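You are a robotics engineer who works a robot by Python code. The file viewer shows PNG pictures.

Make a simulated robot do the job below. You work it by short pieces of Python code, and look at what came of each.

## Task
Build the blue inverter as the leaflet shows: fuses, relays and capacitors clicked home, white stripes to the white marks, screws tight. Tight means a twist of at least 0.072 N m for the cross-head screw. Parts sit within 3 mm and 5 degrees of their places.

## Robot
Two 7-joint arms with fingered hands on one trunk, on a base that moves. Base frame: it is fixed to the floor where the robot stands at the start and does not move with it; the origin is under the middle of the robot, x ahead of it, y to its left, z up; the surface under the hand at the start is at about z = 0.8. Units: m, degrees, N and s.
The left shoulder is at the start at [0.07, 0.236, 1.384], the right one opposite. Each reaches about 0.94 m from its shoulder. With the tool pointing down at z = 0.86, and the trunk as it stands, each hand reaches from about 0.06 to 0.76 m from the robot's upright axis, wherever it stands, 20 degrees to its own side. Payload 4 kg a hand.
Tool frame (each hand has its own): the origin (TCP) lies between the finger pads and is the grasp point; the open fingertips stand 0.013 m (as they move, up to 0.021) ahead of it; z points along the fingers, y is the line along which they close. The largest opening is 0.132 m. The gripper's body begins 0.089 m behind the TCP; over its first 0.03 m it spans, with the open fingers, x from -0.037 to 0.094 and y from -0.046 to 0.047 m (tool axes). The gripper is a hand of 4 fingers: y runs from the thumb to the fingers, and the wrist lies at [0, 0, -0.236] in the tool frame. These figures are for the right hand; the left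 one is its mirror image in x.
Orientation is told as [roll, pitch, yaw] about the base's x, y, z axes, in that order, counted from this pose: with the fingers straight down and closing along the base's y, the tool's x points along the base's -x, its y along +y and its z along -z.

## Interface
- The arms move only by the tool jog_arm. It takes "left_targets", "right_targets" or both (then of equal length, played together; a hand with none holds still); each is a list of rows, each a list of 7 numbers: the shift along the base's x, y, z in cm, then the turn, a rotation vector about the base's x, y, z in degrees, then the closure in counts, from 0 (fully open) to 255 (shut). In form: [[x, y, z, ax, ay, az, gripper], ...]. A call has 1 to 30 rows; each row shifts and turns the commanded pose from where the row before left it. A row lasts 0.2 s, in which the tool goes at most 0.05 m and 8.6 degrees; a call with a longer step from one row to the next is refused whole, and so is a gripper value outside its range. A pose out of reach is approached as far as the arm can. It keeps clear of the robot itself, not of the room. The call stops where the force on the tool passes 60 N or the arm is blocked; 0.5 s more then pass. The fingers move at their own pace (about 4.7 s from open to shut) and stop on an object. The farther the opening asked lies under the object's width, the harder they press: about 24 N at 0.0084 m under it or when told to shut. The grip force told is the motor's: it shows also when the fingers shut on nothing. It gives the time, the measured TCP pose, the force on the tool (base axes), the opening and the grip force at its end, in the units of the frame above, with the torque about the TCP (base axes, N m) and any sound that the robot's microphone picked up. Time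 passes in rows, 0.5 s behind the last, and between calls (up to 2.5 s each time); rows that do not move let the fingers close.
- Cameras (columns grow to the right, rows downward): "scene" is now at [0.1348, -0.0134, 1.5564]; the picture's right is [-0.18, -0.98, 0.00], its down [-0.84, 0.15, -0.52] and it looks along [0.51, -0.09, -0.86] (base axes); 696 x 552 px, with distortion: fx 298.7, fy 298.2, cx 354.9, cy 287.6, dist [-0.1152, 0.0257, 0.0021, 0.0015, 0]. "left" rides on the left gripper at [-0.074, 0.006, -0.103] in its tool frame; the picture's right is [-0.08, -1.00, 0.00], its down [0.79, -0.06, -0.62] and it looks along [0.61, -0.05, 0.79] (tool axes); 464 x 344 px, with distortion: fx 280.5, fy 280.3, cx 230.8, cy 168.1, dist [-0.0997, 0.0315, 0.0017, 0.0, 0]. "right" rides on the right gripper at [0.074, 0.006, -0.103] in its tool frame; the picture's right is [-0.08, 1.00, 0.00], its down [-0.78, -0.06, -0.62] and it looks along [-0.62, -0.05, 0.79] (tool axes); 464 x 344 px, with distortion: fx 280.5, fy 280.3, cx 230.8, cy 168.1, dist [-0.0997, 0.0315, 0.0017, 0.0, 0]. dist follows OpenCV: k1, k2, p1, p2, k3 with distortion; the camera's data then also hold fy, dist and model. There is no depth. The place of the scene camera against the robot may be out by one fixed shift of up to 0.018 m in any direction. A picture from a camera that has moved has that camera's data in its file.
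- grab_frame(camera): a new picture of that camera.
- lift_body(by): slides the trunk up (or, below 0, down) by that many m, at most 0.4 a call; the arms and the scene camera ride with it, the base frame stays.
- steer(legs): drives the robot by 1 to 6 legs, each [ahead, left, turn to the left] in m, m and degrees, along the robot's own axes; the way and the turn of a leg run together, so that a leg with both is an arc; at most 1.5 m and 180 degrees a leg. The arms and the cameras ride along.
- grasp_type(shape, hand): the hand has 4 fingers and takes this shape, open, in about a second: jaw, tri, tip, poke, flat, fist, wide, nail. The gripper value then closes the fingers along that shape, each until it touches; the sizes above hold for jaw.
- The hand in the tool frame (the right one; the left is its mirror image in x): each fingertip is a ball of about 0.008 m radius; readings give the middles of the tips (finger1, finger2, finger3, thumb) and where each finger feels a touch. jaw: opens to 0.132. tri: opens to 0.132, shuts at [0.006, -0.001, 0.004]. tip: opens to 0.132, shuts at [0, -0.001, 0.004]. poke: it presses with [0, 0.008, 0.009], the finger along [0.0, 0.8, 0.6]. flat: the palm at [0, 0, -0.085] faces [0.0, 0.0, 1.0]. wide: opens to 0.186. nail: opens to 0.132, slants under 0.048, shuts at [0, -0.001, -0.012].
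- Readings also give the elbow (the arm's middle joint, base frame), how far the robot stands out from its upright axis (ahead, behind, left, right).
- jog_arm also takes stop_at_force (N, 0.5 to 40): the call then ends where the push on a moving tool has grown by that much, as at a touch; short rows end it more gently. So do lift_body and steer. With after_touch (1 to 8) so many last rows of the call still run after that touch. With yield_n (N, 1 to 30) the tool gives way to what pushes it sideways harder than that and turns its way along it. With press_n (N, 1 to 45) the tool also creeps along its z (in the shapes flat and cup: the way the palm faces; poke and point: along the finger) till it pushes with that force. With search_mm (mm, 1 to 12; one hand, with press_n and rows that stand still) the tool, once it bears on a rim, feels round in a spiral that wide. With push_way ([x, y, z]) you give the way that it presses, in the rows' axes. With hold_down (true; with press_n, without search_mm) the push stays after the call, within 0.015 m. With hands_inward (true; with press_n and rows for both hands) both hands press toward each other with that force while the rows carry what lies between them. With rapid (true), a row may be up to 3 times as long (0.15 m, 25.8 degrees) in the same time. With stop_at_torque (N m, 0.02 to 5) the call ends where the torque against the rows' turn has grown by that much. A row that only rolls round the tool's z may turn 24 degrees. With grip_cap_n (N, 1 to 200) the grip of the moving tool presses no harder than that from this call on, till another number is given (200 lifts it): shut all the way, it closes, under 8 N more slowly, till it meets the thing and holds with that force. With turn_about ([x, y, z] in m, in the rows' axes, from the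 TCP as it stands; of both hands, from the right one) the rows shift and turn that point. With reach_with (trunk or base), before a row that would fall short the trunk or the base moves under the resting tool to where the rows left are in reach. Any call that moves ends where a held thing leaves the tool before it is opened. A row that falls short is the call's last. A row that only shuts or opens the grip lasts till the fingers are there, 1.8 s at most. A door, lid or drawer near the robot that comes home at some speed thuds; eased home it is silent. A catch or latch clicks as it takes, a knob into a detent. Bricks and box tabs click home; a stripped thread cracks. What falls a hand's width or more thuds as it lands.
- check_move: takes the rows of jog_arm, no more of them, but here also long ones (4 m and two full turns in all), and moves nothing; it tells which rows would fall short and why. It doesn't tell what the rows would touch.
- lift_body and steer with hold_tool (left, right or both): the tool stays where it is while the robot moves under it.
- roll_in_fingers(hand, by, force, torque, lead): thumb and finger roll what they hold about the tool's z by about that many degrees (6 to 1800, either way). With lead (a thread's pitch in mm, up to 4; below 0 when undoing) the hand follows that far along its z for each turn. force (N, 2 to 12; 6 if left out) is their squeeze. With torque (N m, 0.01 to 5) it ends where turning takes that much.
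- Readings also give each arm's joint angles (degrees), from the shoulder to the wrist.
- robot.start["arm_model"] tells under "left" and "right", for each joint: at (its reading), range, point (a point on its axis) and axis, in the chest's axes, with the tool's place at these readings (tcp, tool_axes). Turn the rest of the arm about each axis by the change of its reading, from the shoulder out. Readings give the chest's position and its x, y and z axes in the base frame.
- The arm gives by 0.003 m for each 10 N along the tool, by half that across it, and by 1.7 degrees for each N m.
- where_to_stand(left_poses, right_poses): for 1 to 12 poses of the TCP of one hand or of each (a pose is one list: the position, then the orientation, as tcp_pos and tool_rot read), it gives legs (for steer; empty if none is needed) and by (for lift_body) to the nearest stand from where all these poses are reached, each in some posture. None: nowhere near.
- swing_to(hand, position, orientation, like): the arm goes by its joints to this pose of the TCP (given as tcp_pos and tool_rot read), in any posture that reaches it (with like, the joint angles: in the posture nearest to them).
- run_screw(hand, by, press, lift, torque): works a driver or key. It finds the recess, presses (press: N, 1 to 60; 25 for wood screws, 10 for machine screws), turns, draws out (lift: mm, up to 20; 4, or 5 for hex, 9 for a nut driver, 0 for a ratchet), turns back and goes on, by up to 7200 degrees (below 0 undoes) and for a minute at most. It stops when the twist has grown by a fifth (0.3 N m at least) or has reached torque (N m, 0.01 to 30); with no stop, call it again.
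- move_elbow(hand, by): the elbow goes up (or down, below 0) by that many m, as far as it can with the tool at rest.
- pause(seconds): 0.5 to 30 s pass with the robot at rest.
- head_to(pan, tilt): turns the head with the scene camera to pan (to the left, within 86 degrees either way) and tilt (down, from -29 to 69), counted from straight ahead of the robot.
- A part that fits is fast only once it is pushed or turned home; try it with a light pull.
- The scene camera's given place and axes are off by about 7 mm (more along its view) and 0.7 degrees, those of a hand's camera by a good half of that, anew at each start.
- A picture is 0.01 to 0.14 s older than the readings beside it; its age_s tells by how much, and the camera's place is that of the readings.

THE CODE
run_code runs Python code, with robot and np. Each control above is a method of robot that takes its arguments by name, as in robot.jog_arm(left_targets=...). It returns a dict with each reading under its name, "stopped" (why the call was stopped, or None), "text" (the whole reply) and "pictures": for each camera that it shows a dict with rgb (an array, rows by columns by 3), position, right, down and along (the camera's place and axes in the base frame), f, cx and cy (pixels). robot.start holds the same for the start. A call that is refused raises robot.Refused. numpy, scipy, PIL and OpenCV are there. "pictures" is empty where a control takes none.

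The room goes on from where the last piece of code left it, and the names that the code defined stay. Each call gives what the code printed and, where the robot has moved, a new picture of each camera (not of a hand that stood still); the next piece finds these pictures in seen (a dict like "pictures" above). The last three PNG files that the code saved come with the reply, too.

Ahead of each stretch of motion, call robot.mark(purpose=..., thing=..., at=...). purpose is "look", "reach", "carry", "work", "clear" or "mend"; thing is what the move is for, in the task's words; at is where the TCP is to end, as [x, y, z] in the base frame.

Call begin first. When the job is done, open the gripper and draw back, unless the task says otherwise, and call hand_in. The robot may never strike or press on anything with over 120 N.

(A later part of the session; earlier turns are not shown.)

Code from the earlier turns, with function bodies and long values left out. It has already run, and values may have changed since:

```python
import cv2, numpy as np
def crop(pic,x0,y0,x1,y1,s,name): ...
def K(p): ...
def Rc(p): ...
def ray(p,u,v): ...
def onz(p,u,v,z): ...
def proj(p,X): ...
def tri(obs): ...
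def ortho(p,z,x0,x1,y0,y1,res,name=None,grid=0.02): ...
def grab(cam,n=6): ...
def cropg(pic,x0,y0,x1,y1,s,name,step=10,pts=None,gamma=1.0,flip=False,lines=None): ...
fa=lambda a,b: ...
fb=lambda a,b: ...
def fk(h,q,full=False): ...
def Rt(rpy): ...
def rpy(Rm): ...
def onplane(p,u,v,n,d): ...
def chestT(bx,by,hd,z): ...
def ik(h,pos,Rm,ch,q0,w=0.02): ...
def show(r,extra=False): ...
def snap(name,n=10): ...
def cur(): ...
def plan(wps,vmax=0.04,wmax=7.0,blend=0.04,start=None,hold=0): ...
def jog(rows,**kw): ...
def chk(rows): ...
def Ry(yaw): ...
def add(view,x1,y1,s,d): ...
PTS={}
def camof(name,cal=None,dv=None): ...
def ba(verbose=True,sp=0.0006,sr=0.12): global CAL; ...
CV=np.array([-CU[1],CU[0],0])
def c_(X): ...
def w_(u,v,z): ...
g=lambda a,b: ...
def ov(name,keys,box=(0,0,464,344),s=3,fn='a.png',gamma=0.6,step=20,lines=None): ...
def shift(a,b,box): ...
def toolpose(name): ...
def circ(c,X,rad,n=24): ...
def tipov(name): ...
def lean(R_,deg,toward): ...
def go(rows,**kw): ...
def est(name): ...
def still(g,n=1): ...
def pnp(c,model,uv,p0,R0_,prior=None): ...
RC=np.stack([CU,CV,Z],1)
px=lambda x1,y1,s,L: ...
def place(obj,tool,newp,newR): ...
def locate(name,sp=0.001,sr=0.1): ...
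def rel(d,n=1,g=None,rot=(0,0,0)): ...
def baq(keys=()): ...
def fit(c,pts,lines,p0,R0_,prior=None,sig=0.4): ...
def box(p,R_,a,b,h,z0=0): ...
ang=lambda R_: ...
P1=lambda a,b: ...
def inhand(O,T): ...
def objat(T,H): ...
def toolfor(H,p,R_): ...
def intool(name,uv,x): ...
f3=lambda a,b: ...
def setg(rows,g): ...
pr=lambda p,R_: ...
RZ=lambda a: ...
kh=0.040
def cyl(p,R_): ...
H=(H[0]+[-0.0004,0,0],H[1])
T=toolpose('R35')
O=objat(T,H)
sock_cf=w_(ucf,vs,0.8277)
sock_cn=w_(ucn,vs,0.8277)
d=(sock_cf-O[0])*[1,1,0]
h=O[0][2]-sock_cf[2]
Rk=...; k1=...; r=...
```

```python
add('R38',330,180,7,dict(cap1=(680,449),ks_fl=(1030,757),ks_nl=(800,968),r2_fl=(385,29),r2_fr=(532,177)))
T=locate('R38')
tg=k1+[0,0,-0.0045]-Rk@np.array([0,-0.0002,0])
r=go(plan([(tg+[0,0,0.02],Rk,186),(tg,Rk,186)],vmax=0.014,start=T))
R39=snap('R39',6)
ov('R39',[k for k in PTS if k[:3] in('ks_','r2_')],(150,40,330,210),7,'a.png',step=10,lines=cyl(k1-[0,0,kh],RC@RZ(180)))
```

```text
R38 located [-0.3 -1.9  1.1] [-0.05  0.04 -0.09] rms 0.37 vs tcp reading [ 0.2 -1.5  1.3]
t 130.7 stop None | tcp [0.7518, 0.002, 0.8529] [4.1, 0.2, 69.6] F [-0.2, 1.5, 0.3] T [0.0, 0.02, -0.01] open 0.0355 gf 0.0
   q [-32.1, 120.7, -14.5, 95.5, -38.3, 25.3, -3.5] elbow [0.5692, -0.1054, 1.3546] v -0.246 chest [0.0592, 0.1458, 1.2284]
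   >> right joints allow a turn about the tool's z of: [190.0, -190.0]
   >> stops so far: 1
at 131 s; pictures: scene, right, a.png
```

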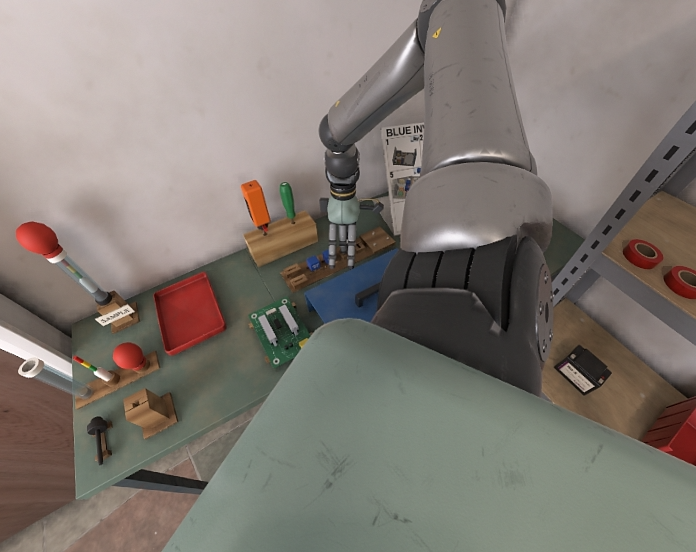

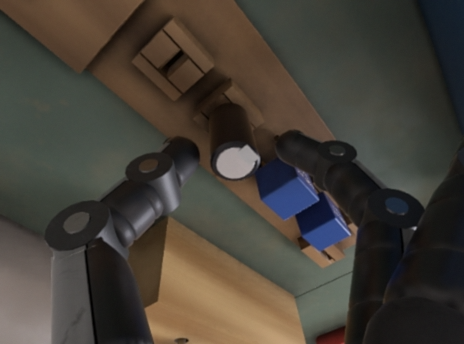

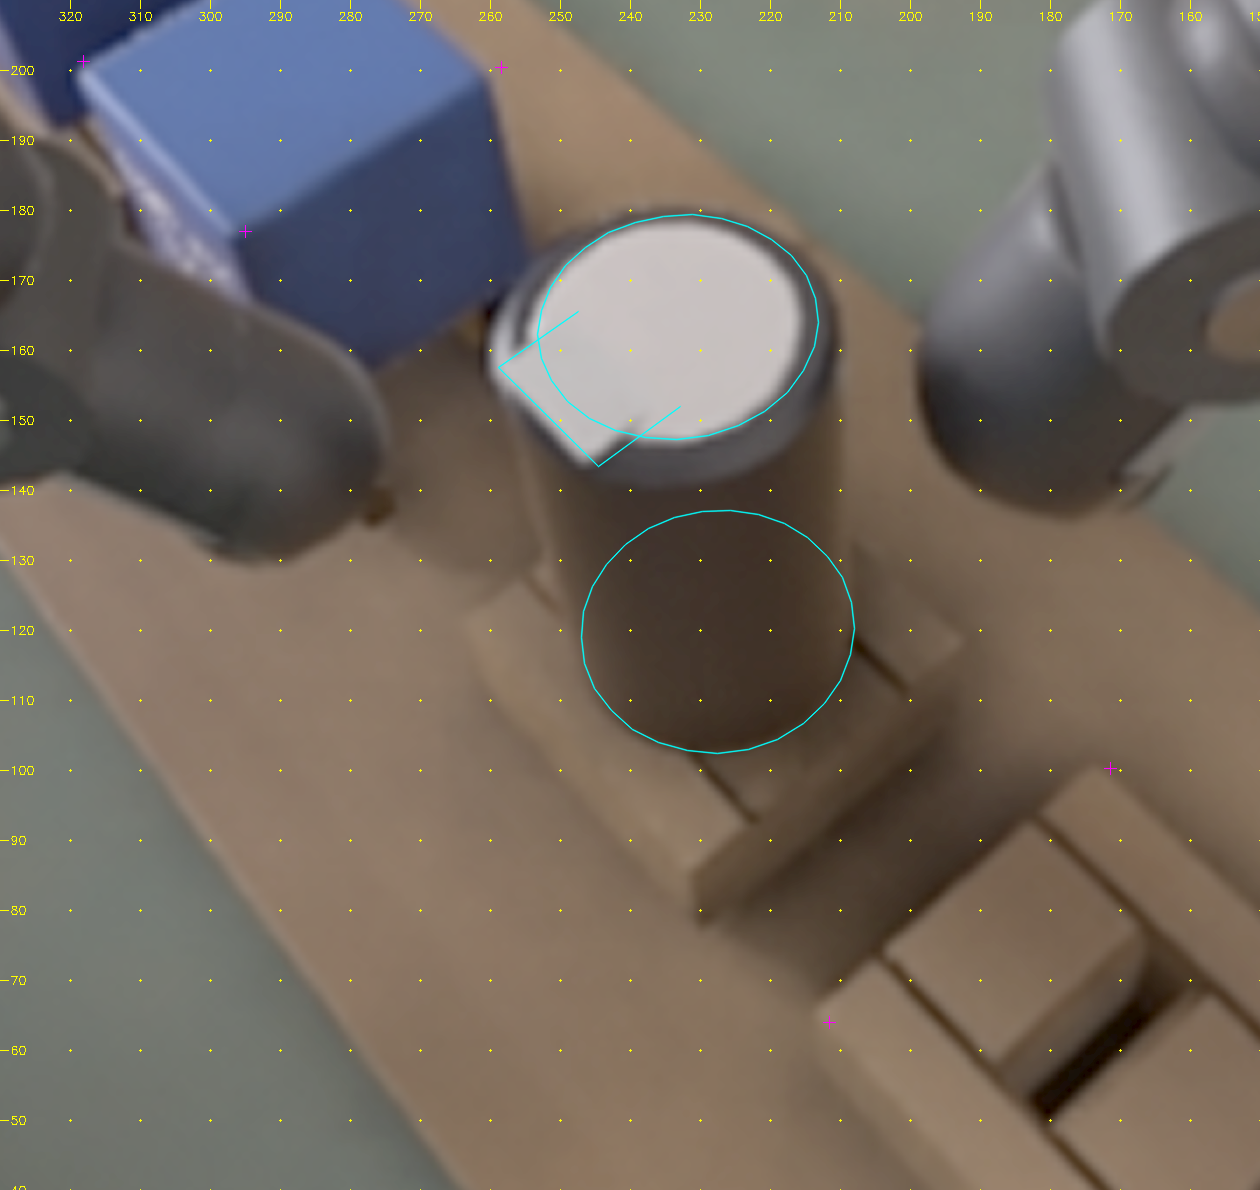

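```python
add('R39',330,210,7,dict(cap1=(664,329),ks_fl=(1097,764),ks_nl=(815,1010),r2_nl=(77,72),r2_fr=(487,75),r2_nr=(232,236)))
baq(['cap1','r2'])
T39=toolpose('R39'); k1=PTS['cap1'].copy(); H=inhand((k1-[0,0,kh],RC@RZ(180)),T39); print(H[0],T39[1].T@(k1-T39[0]))
r=jog(still(255),grip_cap_n=11); print(r['right_fingertips'])
robot.mark(purpose='carry',thing='second capacitor',at=[float(sock_cn[0]),float(sock_cn[1]),0.864])
b=toolfor(H,sock_cn+[0,0,0.04],RC@RZ(180)); print(b[0],rpy(b[1]))
st=(T39[0]+[0,0,0.012],T39[1])
rows=rel([0,0,0.004])+rel([0,0,0.008])+plan([(st[0]+[0,0,0.105],None,255),(b[0]*[1,1,0]+[0,0,0.972],b[1],255),(*b,255)],vmax=0.033,blend=0.03,start=st)
r=go(rows)
R40=snap('R40',10); print(r['right_fingertips'])
ov('R40',[k for k in PTS if k[:3] in('wn_','wf_','csn','csf','tr_','rsf')],(160,30,320,200),7,'a.png',step=10,lines=cyl(*objat(toolpose('R40'),H)))
```

```text
CAL mm [-2.9678 -0.2317 -1.2086] +- [0.3777 1.405  1.7358] deg [-0.3575  0.1346  0.0021] +- [0.0773 0.0795 0.0819]
cap1 [0.7527 0.0025 0.8567] [ 0.726  -0.1988  0.8567]
r2_fl [0.7477 0.0692 0.8412] [ 0.739  -0.1331  0.8412]
r2_fr [0.7545 0.0447 0.8405] [ 0.739  -0.1585  0.8405]
r2_nl [0.7235 0.0632 0.84  ] [ 0.714  -0.1325  0.84  ]
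r2_nr [0.7304 0.0381 0.8406] [ 0.714  -0.1585  0.8406]
[ 0.0003 -0.0034  0.0342] [ 0.0004 -0.0006 -0.0057]
t 132.4 stop None | tcp [0.7517, 0.002, 0.8525] [4.1, 0.2, 69.6] F [-0.2, -0.6, -0.1] T [-0.01, -0.01, -0.01] open 0.0171 gf 11.1
   q [-32.1, 120.7, -14.5, 95.5, -38.2, 25.3, -3.5] elbow [0.5701, -0.1046, 1.3539] v -0.246 chest [0.0593, 0.1458, 1.2284]
   >> right_mean force: [0.37, -0.14, 0.2]
   >> right_touch: [-, [-0.0007, 0.0098, 0.0046], -, [0.0018, -0.0125, 0.0037]]
   >> right joints allow a turn about the tool's z of: [190.0, -190.0]
   >> stops so far: 1
[[0.0229, 0.0928, -0.0037], [-0.0001, 0.015, 0.0054], [-0.0234, 0.0932, -0.0045], [-0.0006, -0.0191, 0.0029]]
[ 0.6154 -0.282   0.9033] [ 4.0163  0.1434 69.5256]
t 136.6 stop None | tcp [0.6167, -0.2836, 0.9039] [4.2, 0.2, 69.6] F [0.6, 1.1, -0.3] T [-0.02, -0.02, 0.02] open 0.0168 gf 10.5
   q [19.1, 130.6, -84.3, 102.8, -29.1, 30.1, -34.4] elbow [0.4266, -0.2191, 1.4192] v -0.320 chest [0.0597, 0.1446, 1.2288]
   >> right_touch: [-, [-0.0002, 0.0098, 0.0056], -, [0.0013, -0.0121, 0.0045]]
   >> right joints allow a turn about the tool's z of: [220.0, -170.0]
   >> stops so far: 1
[[0.0234, 0.0785, 0.0034], [-0.0001, 0.015, 0.0054], [-0.0228, 0.0808, 0.0032], [-0.0006, -0.0191, 0.0029]]
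at 137 s; pictures: scene, right, a.png
```

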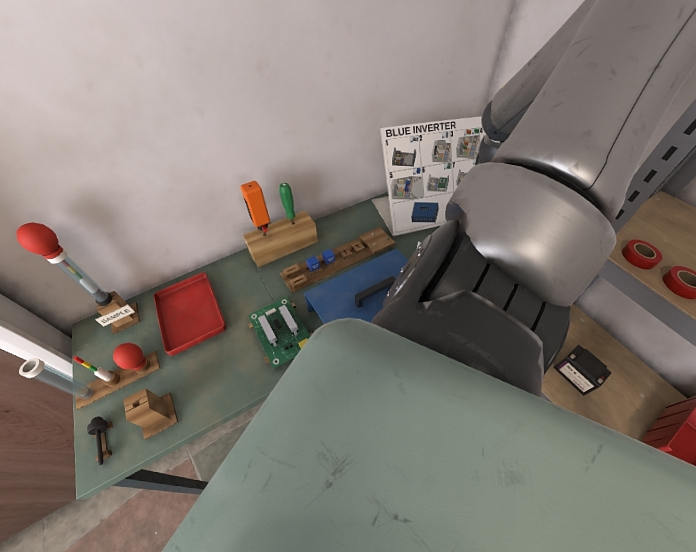

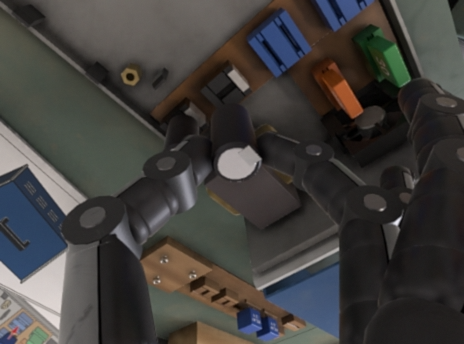

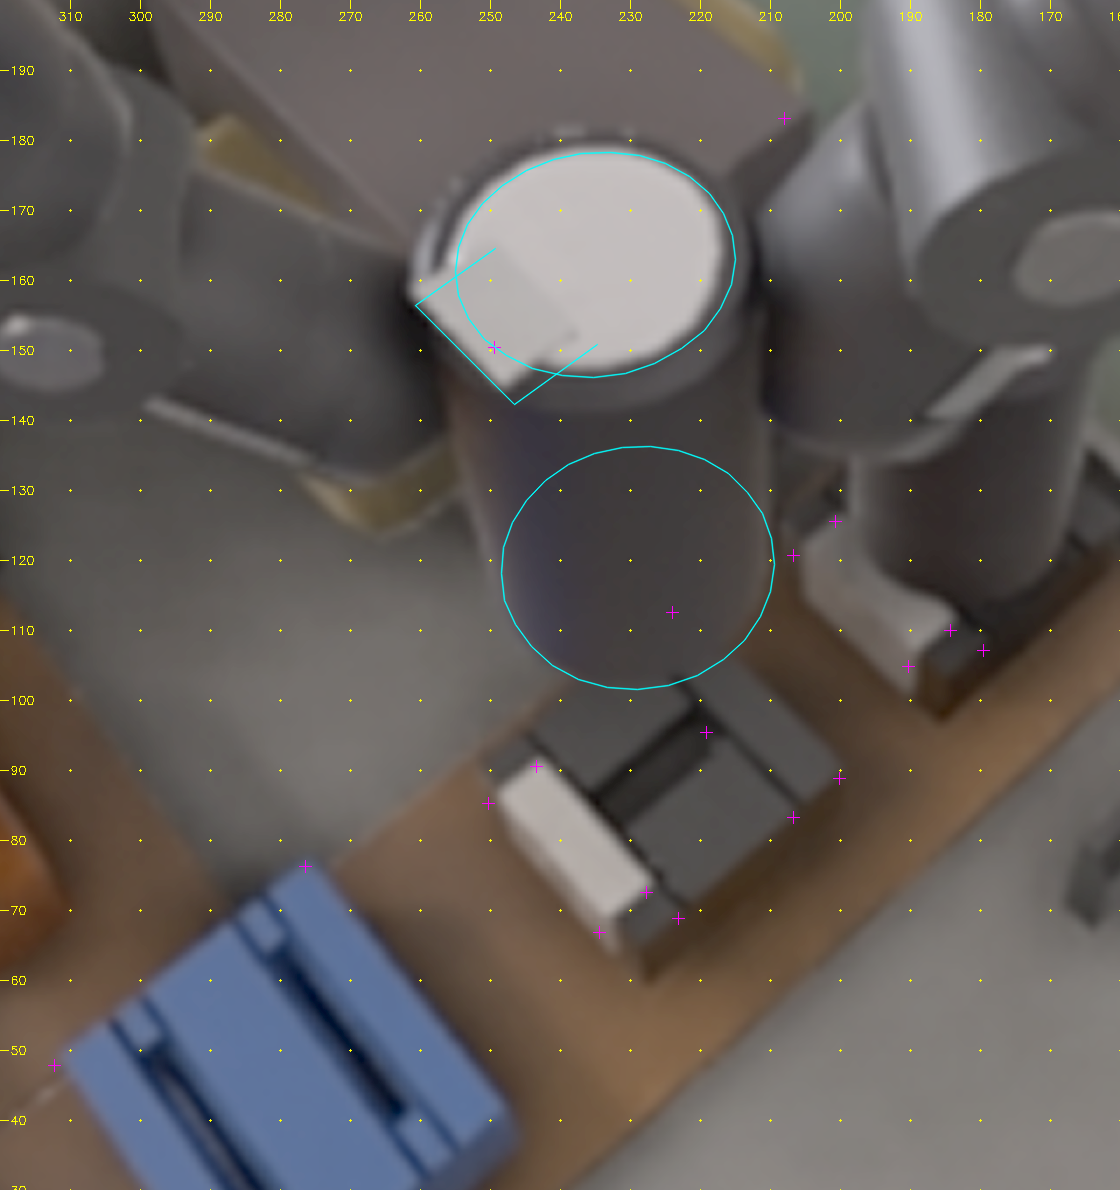

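```python
add('R40',320,200,7,dict(wn_ln=(495,794),wn_lf=(543,756),wn_rf=(655,884),wn_rn=(607,921),csn_rf=(846,767),csn_e=(709,722),csn_g1=(686,906),csn_g2=(800,806),rsf_lf=(311,859),rsf_ln=(59,1056),rsf_rf=(515,1110)))
T=locate('R40')
def contrast(p,lo,hi): return np.clip((p['rgb'].astype(float)-lo)/(hi-lo)*255,0,255).astype(np.uint8)
O=objat(T,H); c=camof('R40')
cropg(contrast(R40,15,90),195,85,275,190,10,'a.png',10,flip=True,lines=[proj(c,L) for L in cyl(*O)])
cropg(R40,230,0,380,90,8,'b.png',10,gamma=0.6,flip=True)
print(c_(O[0]-sock_cn),ang(O[1]@RZ(180)))
```

```text
R40 located [-0.9 -0.3 -0.6] [-0.01  0.03 -0.03] rms 0.20 vs tcp reading [-0.4  1.7  0.6]
[ 0.0008 -0.0002  0.0412] [0.02 0.16 0.1 ]
at 137 s; pictures: a.png, b.png
```

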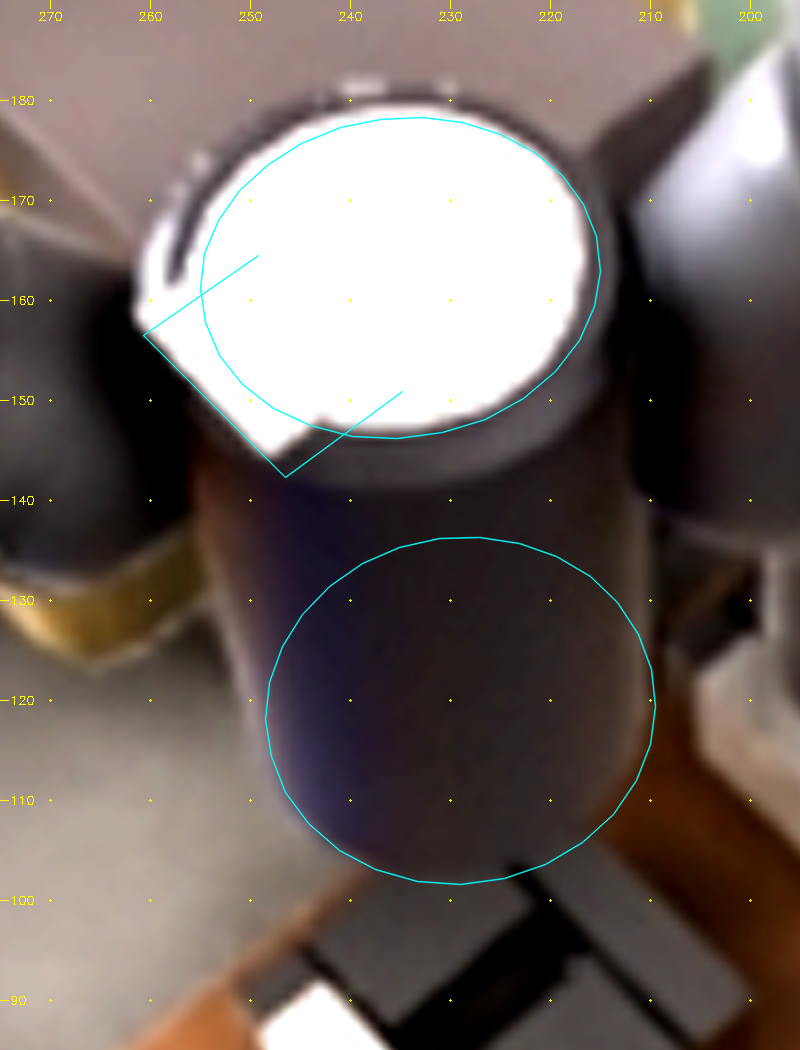

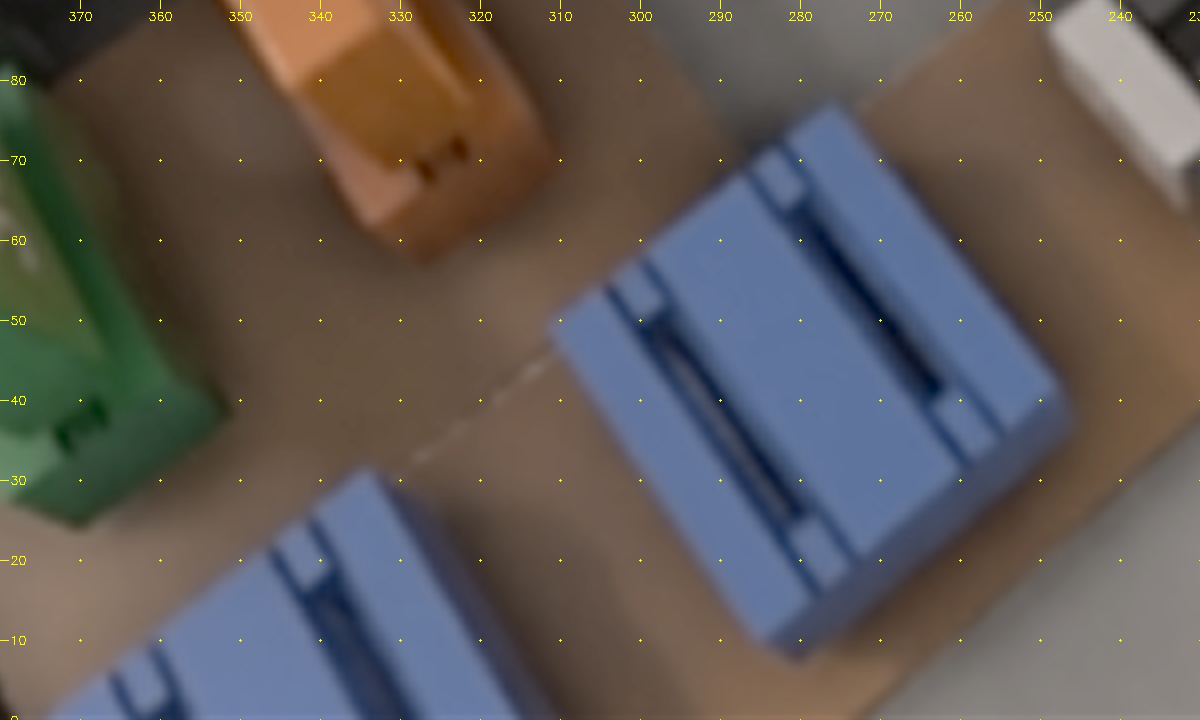

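```python
add('R40',380,90,8,dict(rsf_rf=(1063,387),rsf_rn=(762,644),rsf_ln=(548,324),rsf_lf=(836,100),rsn_lf=(370,467)))
H=(H[0]+[-0.0004,0.0005,0],H[1]); O=objat(T,H)
d=(sock_cn-O[0])*[1,1,0]; h=O[0][2]-sock_cn[2]; zs=T[0][2]-h; print(c_(d),'seated z',zs)
r=go(rel(d+[0,0,-(h-0.014)],4)+rel([0,0,-0.014],7),stop_at_force=2.5)
R41=snap('R41',6); zz=est('R41')[0][2]; print(r['right_fingertips'],zz-zs)
ov('R41',[k for k in PTS if k[:3] in('wn_','wf_','csn','csf','rsf')],(160,50,320,200),7,'a.png',step=10,lines=cyl(*objat(toolpose('R41'),H)))
if zz-zs<0.0055:
    robot.mark(purpose='work',thing='second capacitor',at=[float(sock_cn[0]),float(sock_cn[1]),0.863])
    r=jog(still(255,6),press_n=17,push_way=[0,0,-1])
    R42=snap('R42',6); print(r['right_fingertips'])
    ov('R42',[k for k in PTS if k[:3] in('wn_','wf_','csn','csf','rsf')],(160,50,320,200),7,'b.png',step=10,lines=cyl(sock_cn,RC@RZ(180)))
```

```text
[-0.0006 -0.0004 -0.    ] seated z 0.8633039624541433
t 139.3 stop stopped in row 9 (right hand): the force on the tool changed by as much as was asked; the commanded pose now lies on the row's line, as far along as the tool got | tcp [0.6154, -0.2836, 0.8689] [4.1, 0.2, 69.5] F [1.1, 0.8, -0.1] T [0.03, 0.02, -0.01] open 0.0172 gf 11.5
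   q [19.8, 126.3, -86.7, 101.3, -27.2, 27.0, -34.1] elbow [0.4418, -0.2263, 1.4002] v -0.331 chest [0.0598, 0.1447, 1.2287]
   >> right_touch: [-, [-0.0002, 0.0104, 0.0049], -, [0.0011, -0.0121, 0.0045]]
   >> right joints allow a turn about the tool's z of: [220.0, -180.0]
   >> stops so far: 1
   >> stopped in row 9 (right hand): the force on the tool changed by as much as was asked; the commanded pose now lies on the row's line, as far along as the tool got
[[0.0234, 0.0785, 0.0034], [-0.0001, 0.015, 0.0054], [-0.0229, 0.0773, 0.0043], [-0.0006, -0.0191, 0.0029]] 0.006213826993531124
at 139 s; pictures: scene, right, a.png
```

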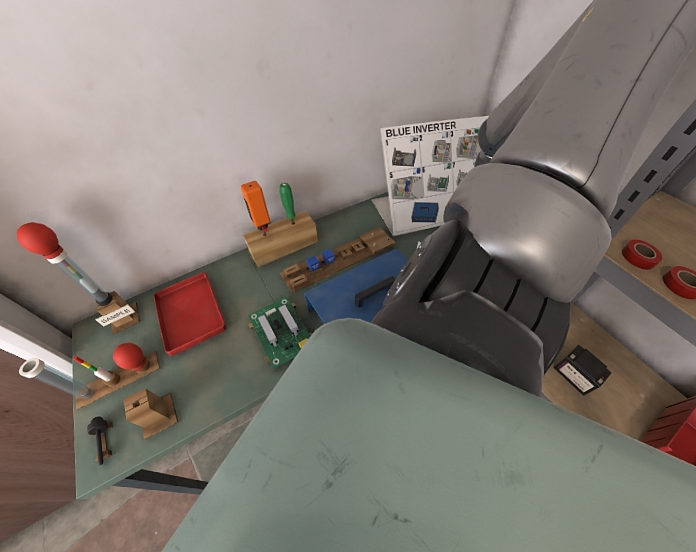

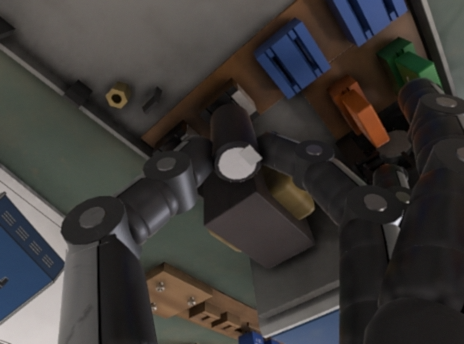

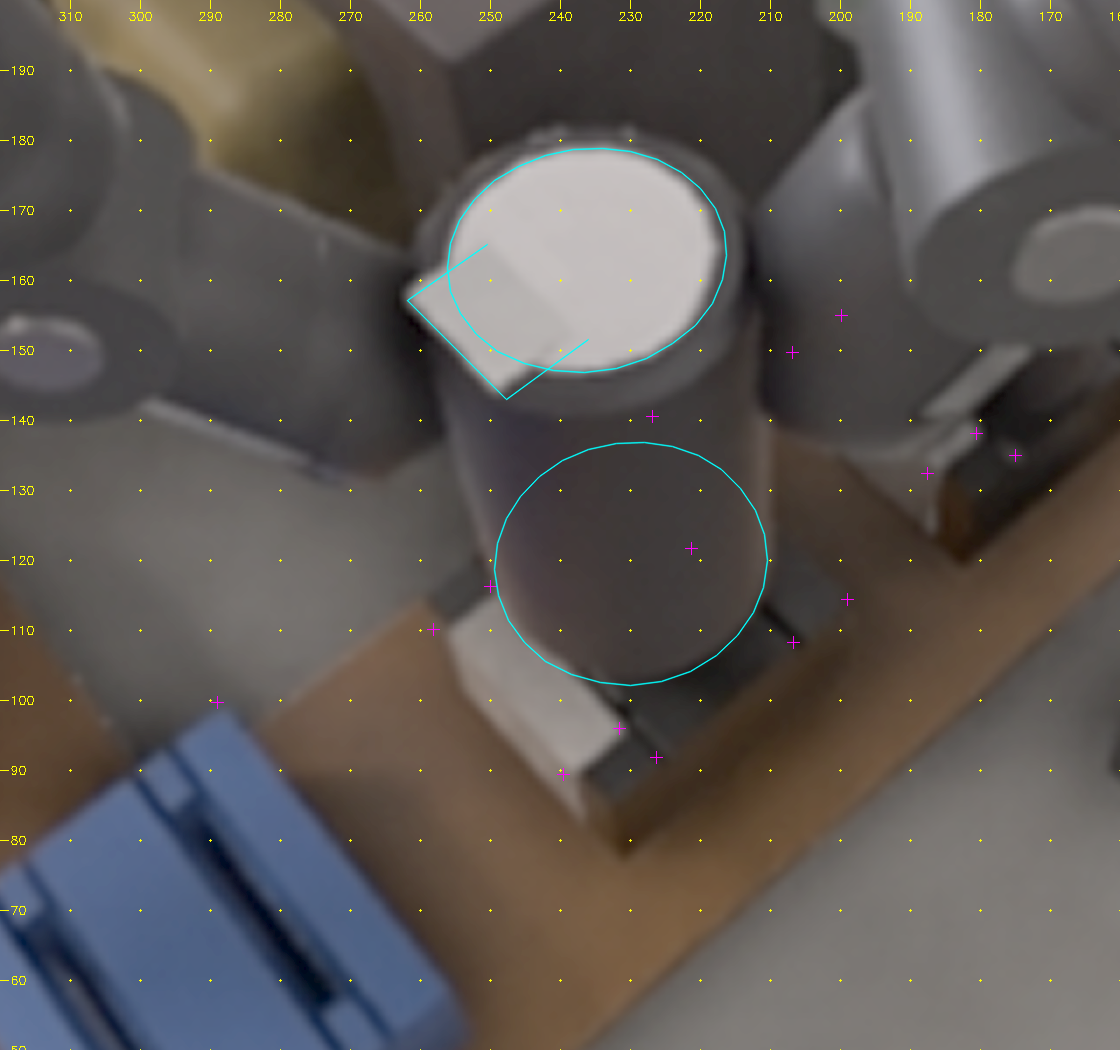

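```python
robot.mark(purpose='work',thing='second capacitor',at=[float(sock_cn[0]),float(sock_cn[1]),0.863])
r=jog(still(255,7),press_n=17,push_way=[0,0,-1])
R42=snap('R42',6); print(r['right_fingertips'])
ov('R42',[k for k in PTS if k[:3] in('wn_','wf_','csn','csf','rsf')],(160,50,320,200),7,'b.png',step=10,lines=cyl(sock_cn,RC@RZ(180)))
```

```text
t 141.0 stop None | tcp [0.6162, -0.2834, 0.8597] [3.9, 0.3, 69.6] F [0.6, -0.7, 13.0] T [-0.03, 0.03, 0.01] open 0.0194 gf 10.6
   q [19.9, 124.7, -87.2, 100.6, -26.6, 26.0, -33.8] elbow [0.4471, -0.227, 1.3897] v -0.333 chest [0.0568, 0.1458, 1.2285]
   >> right_mean force: [0.21, -0.15, 8.55]
   >> right_touch: [-, [0.0002, 0.0112, 0.0055], -, [0.0003, -0.0115, 0.0028]]
   >> right joints allow a turn about the tool's z of: [220.0, -180.0]
   >> heard: snap
   >> stops so far: 1
[[0.0234, 0.0785, 0.0034], [-0.0003, 0.0162, 0.005], [-0.0229, 0.0773, 0.0043], [-0.0002, -0.0178, 0.0016]]
at 141 s; pictures: scene, right, b.png
```

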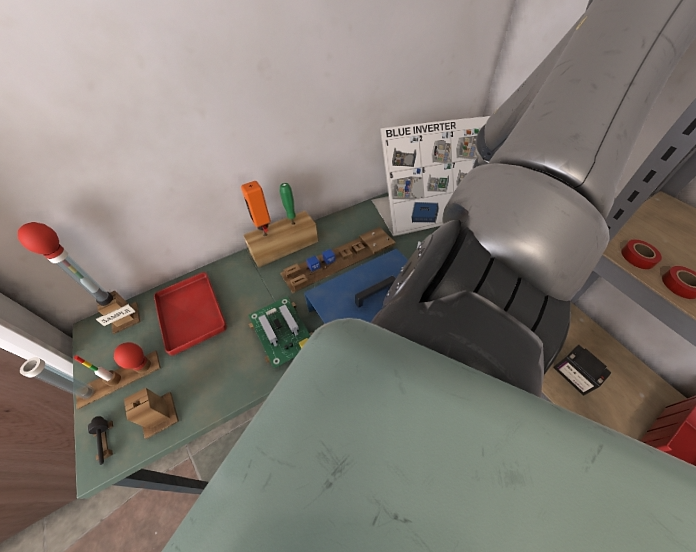

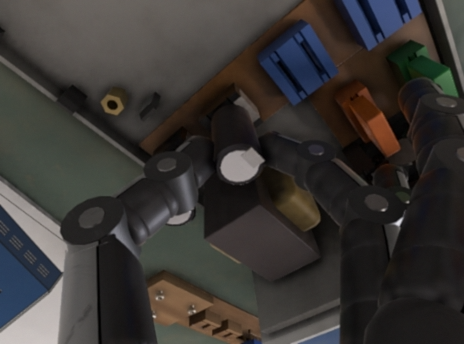

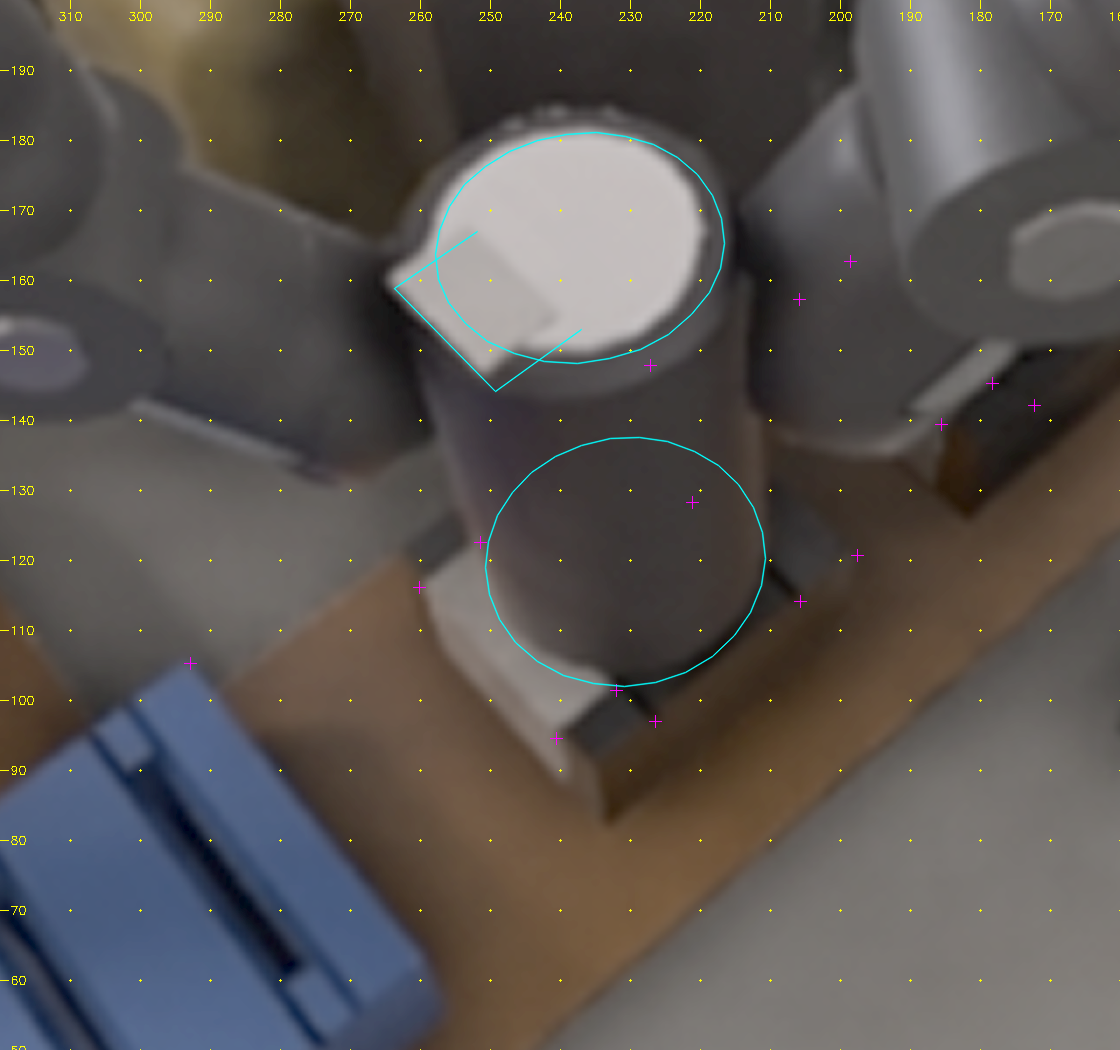

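```python
r=jog(rel([0,0,0.010],3)+still(255,2))
if r['right_mean force'][2]<-0.8 and 'heard' not in r:
    robot.mark(purpose='clear',thing='second capacitor',at=[0.616,-0.283,0.94])
    r=jog(still(198,1)); print(r['right_fingertips'])
    if r['right_grip_force']<0.5:
        rc1=np.mean([PTS['r1_'+k] for k in('nl','nr','fl','fr')],0)
        robot.mark(purpose='reach',thing='relay',at=[float(rc1[0]),float(rc1[1]),0.836])
        Rk=Ry(105.5)
        p0=cur()[0]
        r=go(plan([(p0+[0,0,0.08],None,195),([rc1[0]-0.01,rc1[1]-0.02,0.945],Rk,178),([rc1[0],rc1[1],0.886],Rk,178)],vmax=0.033,blend=0.035))
        R43=snap('R43',8); print(r['right_fingertips'])
        ov('R43',[k for k in PTS if k[:3] in('r2_','r1_')],(170,0,310,150),8,'a.png',step=10)
        ov('R43',['lid_flb'],(330,50,464,260),5,'b.png',step=10,lines=tipov('R43'))
```

```text
t 142.0 stop None | tcp [0.616, -0.283, 0.8623] [4.2, 0.3, 69.6] F [0.9, -0.2, -3.9] T [-0.03, -0.01, 0.04] open 0.0185 gf 11.0
   q [19.8, 125.3, -87.1, 100.9, -26.8, 26.4, -33.9] elbow [0.447, -0.2277, 1.3947] v -0.334 chest [0.0597, 0.1438, 1.2277]
   >> right_mean force: [1.03, 0.61, -3.89]
   >> right_touch: [-, [0.0004, 0.0104, 0.0051], -, [0.001, -0.0124, 0.0033]]
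   >> right joints allow a turn about the tool's z of: [220.0, -180.0]
   >> stops so far: 1
t 143.7 stop None | tcp [0.6162, -0.2822, 0.8641] [4.0, 0.2, 69.6] F [0.7, -0.2, 0.0] T [0.0, 0.0, 0.01] open 0.0314 gf 0.1
   q [19.7, 125.5, -86.9, 101.0, -26.9, 26.5, -33.8] elbow [0.4462, -0.2251, 1.3938] v -0.331 chest [0.0582, 0.1448, 1.2287]
   >> right_mean force: [0.39, 0.37, -1.21]
   >> right joints allow a turn about the tool's z of: [220.0, -180.0]
   >> stops so far: 1
[[0.0235, 0.1004, -0.0098], [0.0, 0.0229, 0.0051], [-0.0231, 0.0958, -0.0066], [-0.0001, -0.0236, 0.0028]]
t 147.7 stop None | tcp [0.7275, 0.0984, 0.8863] [-0.1, 0.1, 105.0] F [-0.4, -0.6, -0.2] T [0.02, 0.01, 0.02] open 0.0402 gf 0.1
   q [-34.2, 129.0, -4.0, 105.7, -39.7, 19.6, -23.8] elbow [0.569, -0.0624, 1.3893] v -0.205 chest [0.0594, 0.1462, 1.2277]
   >> right joints allow a turn about the tool's z of: [210.0, -160.0]
   >> stops so far: 1
[[0.0227, 0.1017, -0.0108], [0.0006, 0.0278, 0.0056], [-0.0225, 0.0983, -0.0092], [0.0001, -0.0289, 0.0027]]
at 148 s; pictures: scene, right, a.png, b.png
```

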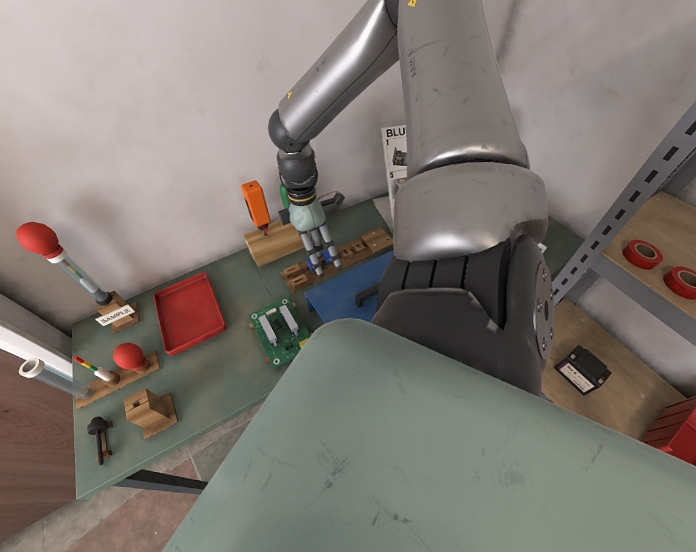

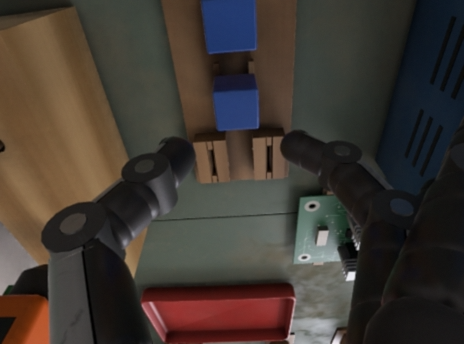

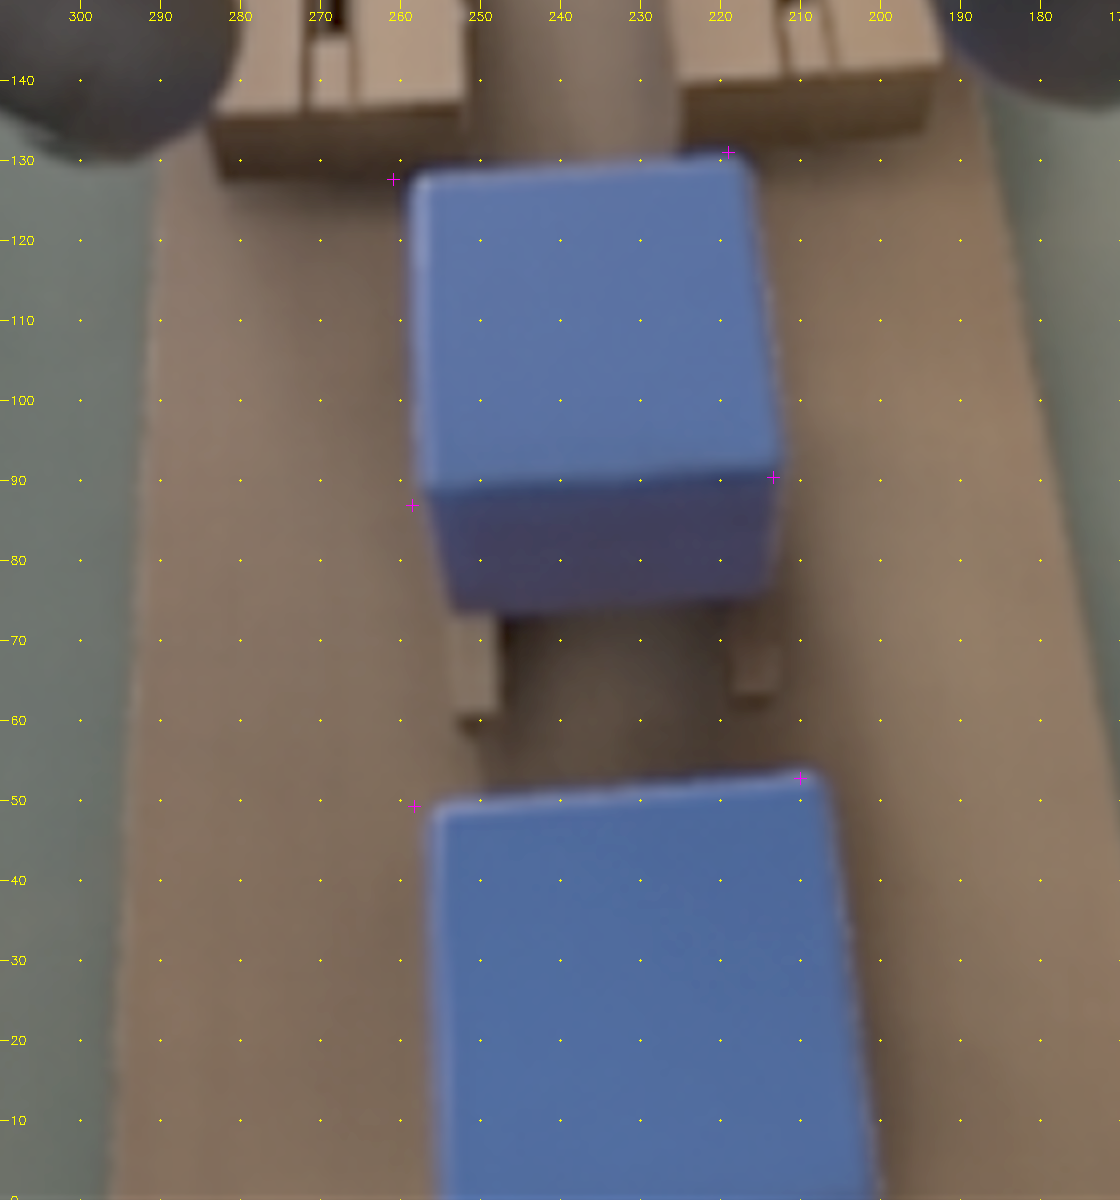

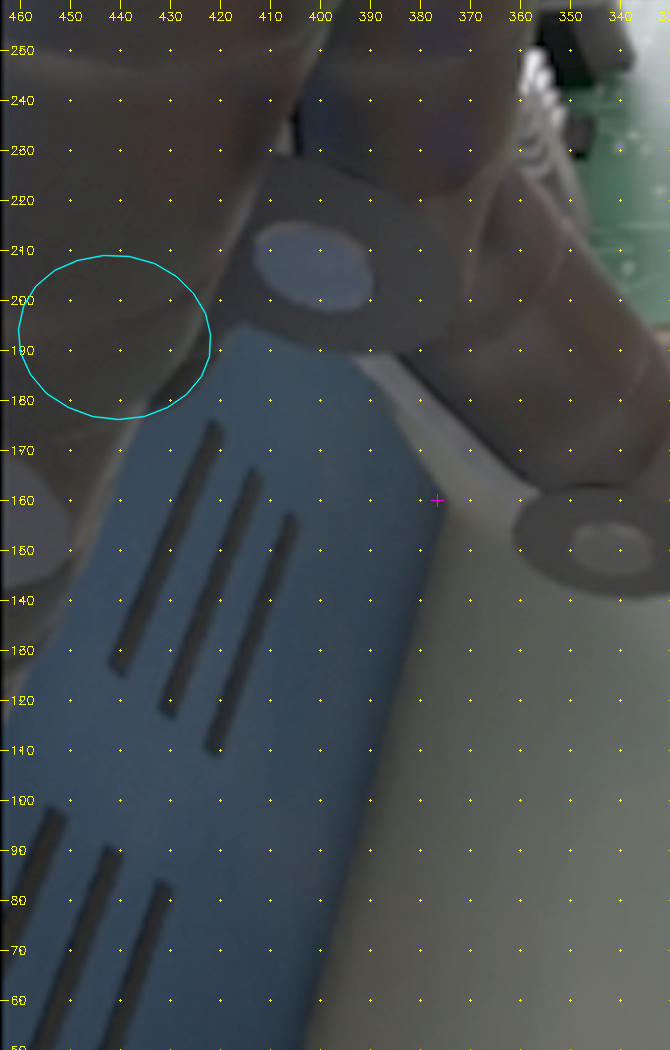

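```python
add('R43',310,150,8,dict(r1_nl=(408,172),r1_fl=(750,151),r1_fr=(786,465),r1_nr=(419,491),r2_nl=(425,803),r2_fl=(828,767),r1_bnr=(450,619),r1_bfr=(771,595)))
add('R43',464,260,5,dict(lid_flb=(450,500)))
baq(['r1','r2','rs'])
T=toolpose('R43'); rc1=np.mean([PTS['r1_'+k] for k in('nl','nr','fl','fr')],0)
tg=rc1+[0,0,-0.0045]
r=go(plan([(tg+[0,0,0.025],Rk,178),(tg,Rk,180)],vmax=0.015,start=T))
R44=snap('R44',6)
ov('R44',[k for k in PTS if k[:3] in('r2_','r1_')],(180,50,300,200),7,'a.png',step=10)
```

```text
CAL mm [-2.943  -0.3579 -1.2052] +- [0.3725 1.3928 1.7292] deg [-0.3658  0.1368  0.0066] +- [0.0764 0.0786 0.0808]
r1_fl [0.7358 0.1148 0.8411] [ 0.7397 -0.086   0.8411]
r1_fr [0.7426 0.0901 0.8404] [ 0.7397 -0.1117  0.8404]
r1_nl [0.7109 0.1083 0.8404] [ 0.7139 -0.0856  0.8404]
r1_nr [0.7175 0.0839 0.8394] [ 0.7138 -0.1109  0.8394]
r2_fl [0.748  0.0695 0.8412] [ 0.7394 -0.133   0.8412]
r2_fr [0.7545 0.0448 0.8404] [ 0.739  -0.1585  0.8404]
r2_nl [0.7233 0.0629 0.84  ] [ 0.7138 -0.1326  0.84  ]
r2_nr [0.7304 0.0382 0.8403] [ 0.714  -0.1584  0.8403]
rsf_lf [ 0.5829 -0.2762  0.8288] [ 0.4879 -0.4219  0.8288]
rsf_ln [ 0.5553 -0.2836  0.8281] [ 0.4593 -0.4217  0.8281]
rsn_lf [ 0.5395 -0.2884  0.8286] [ 0.4428 -0.422   0.8286]
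rsn_ln [ 0.5119 -0.2959  0.829 ] [ 0.4142 -0.4219  0.829 ]
rsf_rf [ 0.5911 -0.3057  0.829 ] [ 0.4879 -0.4526  0.829 ]
rsf_rn [ 0.5637 -0.3132  0.8285] [ 0.4595 -0.4524  0.8285]
t 149.3 stop None | tcp [0.7256, 0.0997, 0.8348] [0.0, 0.1, 105.4] F [-0.1, 0.1, 0.2] T [0.01, 0.0, -0.01] open 0.0389 gf 0.0
   q [-44.1, 127.7, -0.6, 102.9, -35.6, 15.6, -23.9] elbow [0.5898, -0.049, 1.3612] v -0.197 chest [0.0594, 0.1462, 1.2277]
   >> right joints allow a turn about the tool's z of: [210.0, -160.0]
   >> stops so far: 1
at 149 s; pictures: scene, right, a.png
```

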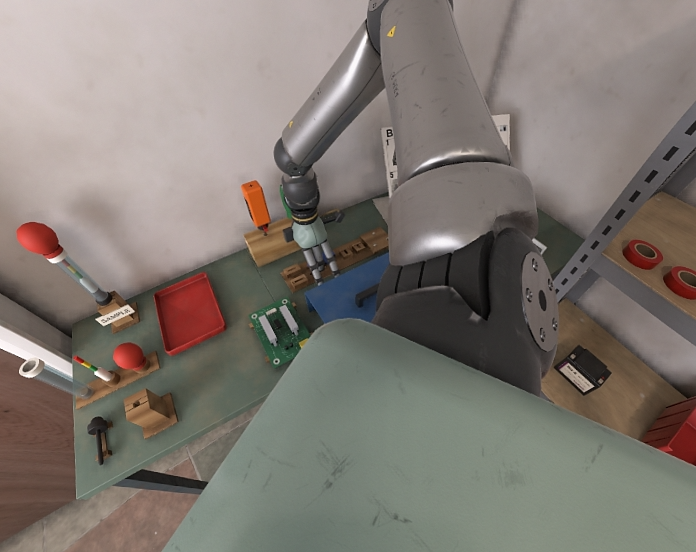

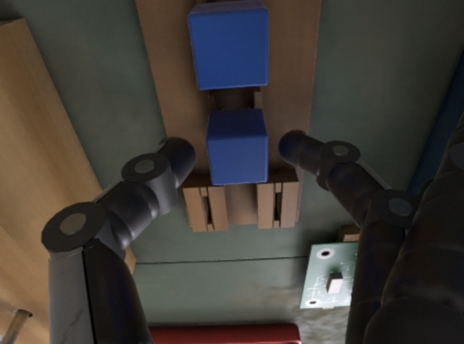

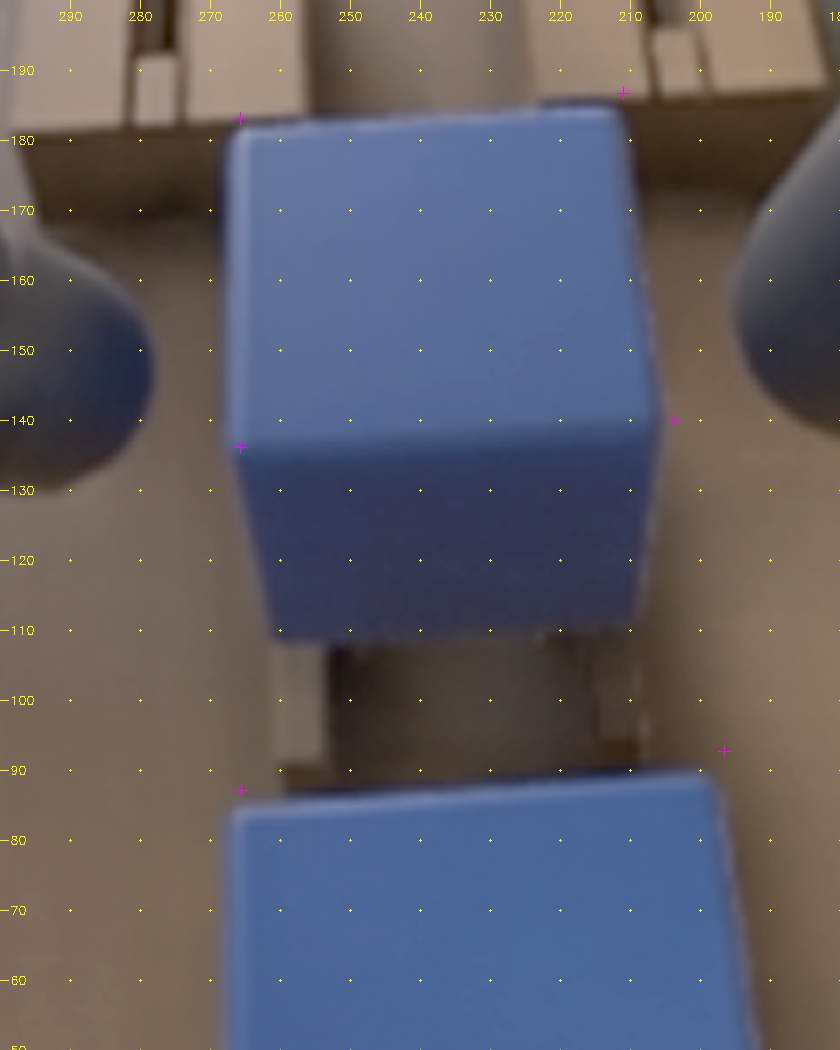

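```python
add('R44',300,200,7,dict(r1_nl=(226,124),r1_fl=(622,101),r1_fr=(664,421),r1_nr=(226,455),r2_nl=(226,803),r2_fl=(716,768),r1_bnr=(272,650),r1_bfr=(637,622)))
T44=locate('R44'); c=camof('R44'); ra=0.0129
print('bottom',c_(onplane(c,*px(300,200,7,[(455,637)])[0],CV,rc1@CV-ra)))
rh=0.024
H=inhand((rc1-[0,0,rh],RC),T44); print(H[0]); gp=T44[1].T@(rc1-[0,0,0.009]-T44[0])
sock_rn=w_(0.4285,-0.4372,0.829); sock_rf=w_(0.4737,-0.4372,0.829)
r=jog(still(255),grip_cap_n=12); print(r['right_fingertips'])
robot.mark(purpose='carry',thing='relay',at=[float(sock_rn[0]),float(sock_rn[1]),0.848])
b=toolfor(H,sock_rn+[0,0,0.045],RC); print(b[0],rpy(b[1]))
st=(T44[0]+[0,0,0.012],T44[1])
rows=rel([0,0,0.004])+rel([0,0,0.008])+plan([(st[0]+[0,0,0.115],None,255),(b[0]*[1,1,0]+[0.005,0.005,0.955],b[1],255),(*b,255)],vmax=0.035,blend=0.03,start=st)
r=go(rows)
R45=snap('R45',10); print(r['right_fingertips'])
ov('R45',[k for k in PTS if k[:3] in('rsn','rsf','org','grn')],(130,30,300,200),7,'a.png',step=10,lines=box(*objat(toolpose('R45'),H),ra,ra,rh))
```

```text
R44 located [ 0.4  1.1 -0.7] [ 0.02 -0.01  0.01] rms 0.49 vs tcp reading [ 1.6  0.5 -0. ]
bottom [ 0.7269 -0.1115  0.8148]
[0.0008 0.0008 0.0185]
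t 151.0 stop None | tcp [0.7255, 0.0995, 0.8347] [0.0, 0.1, 105.5] F [0.5, -0.6, 1.1] T [0.03, -0.01, 0.01] open 0.0222 gf 12.6
   q [-44.1, 127.7, -0.7, 103.0, -35.6, 15.6, -23.9] elbow [0.5898, -0.049, 1.3612] v -0.197 chest [0.0595, 0.1462, 1.2277]
   >> right_mean force: [0.13, -0.25, -0.08]
   >> right_touch: [-, [0.0008, 0.012, 0.0053], -, [0.0003, -0.0142, 0.0032]]
   >> right joints allow a turn about the tool's z of: [210.0, -160.0]
   >> stops so far: 1
[[0.0229, 0.0896, -0.0028], [0.0, 0.0176, 0.0049], [-0.0226, 0.0913, -0.0032], [-0.001, -0.0213, 0.0033]]
[ 0.5303 -0.3058  0.8925] [ -0.0179   0.1216 105.4411]
t 155.8 stop None | tcp [0.5304, -0.3082, 0.893] [0.0, 0.0, 105.5] F [-0.4, -0.4, 0.0] T [0.0, 0.0, 0.02] open 0.0222 gf 11.6
   q [29.8, 138.9, -100.6, 114.3, -23.9, 19.0, -77.4] elbow [0.3622, -0.2408, 1.4367] v -0.325 chest [0.0584, 0.1439, 1.2278]
   >> right_touch: [-, [-0.0005, 0.0123, 0.0055], -, [-0.0006, -0.0141, 0.0027]]
   >> right joints allow a turn about the tool's z of: [260.0, -110.0]
   >> stops so far: 1
[[0.0229, 0.0782, 0.0052], [0.0, 0.0176, 0.0049], [-0.0232, 0.0788, 0.0039], [-0.001, -0.0213, 0.0033]]
at 156 s; pictures: scene, right, a.png
```

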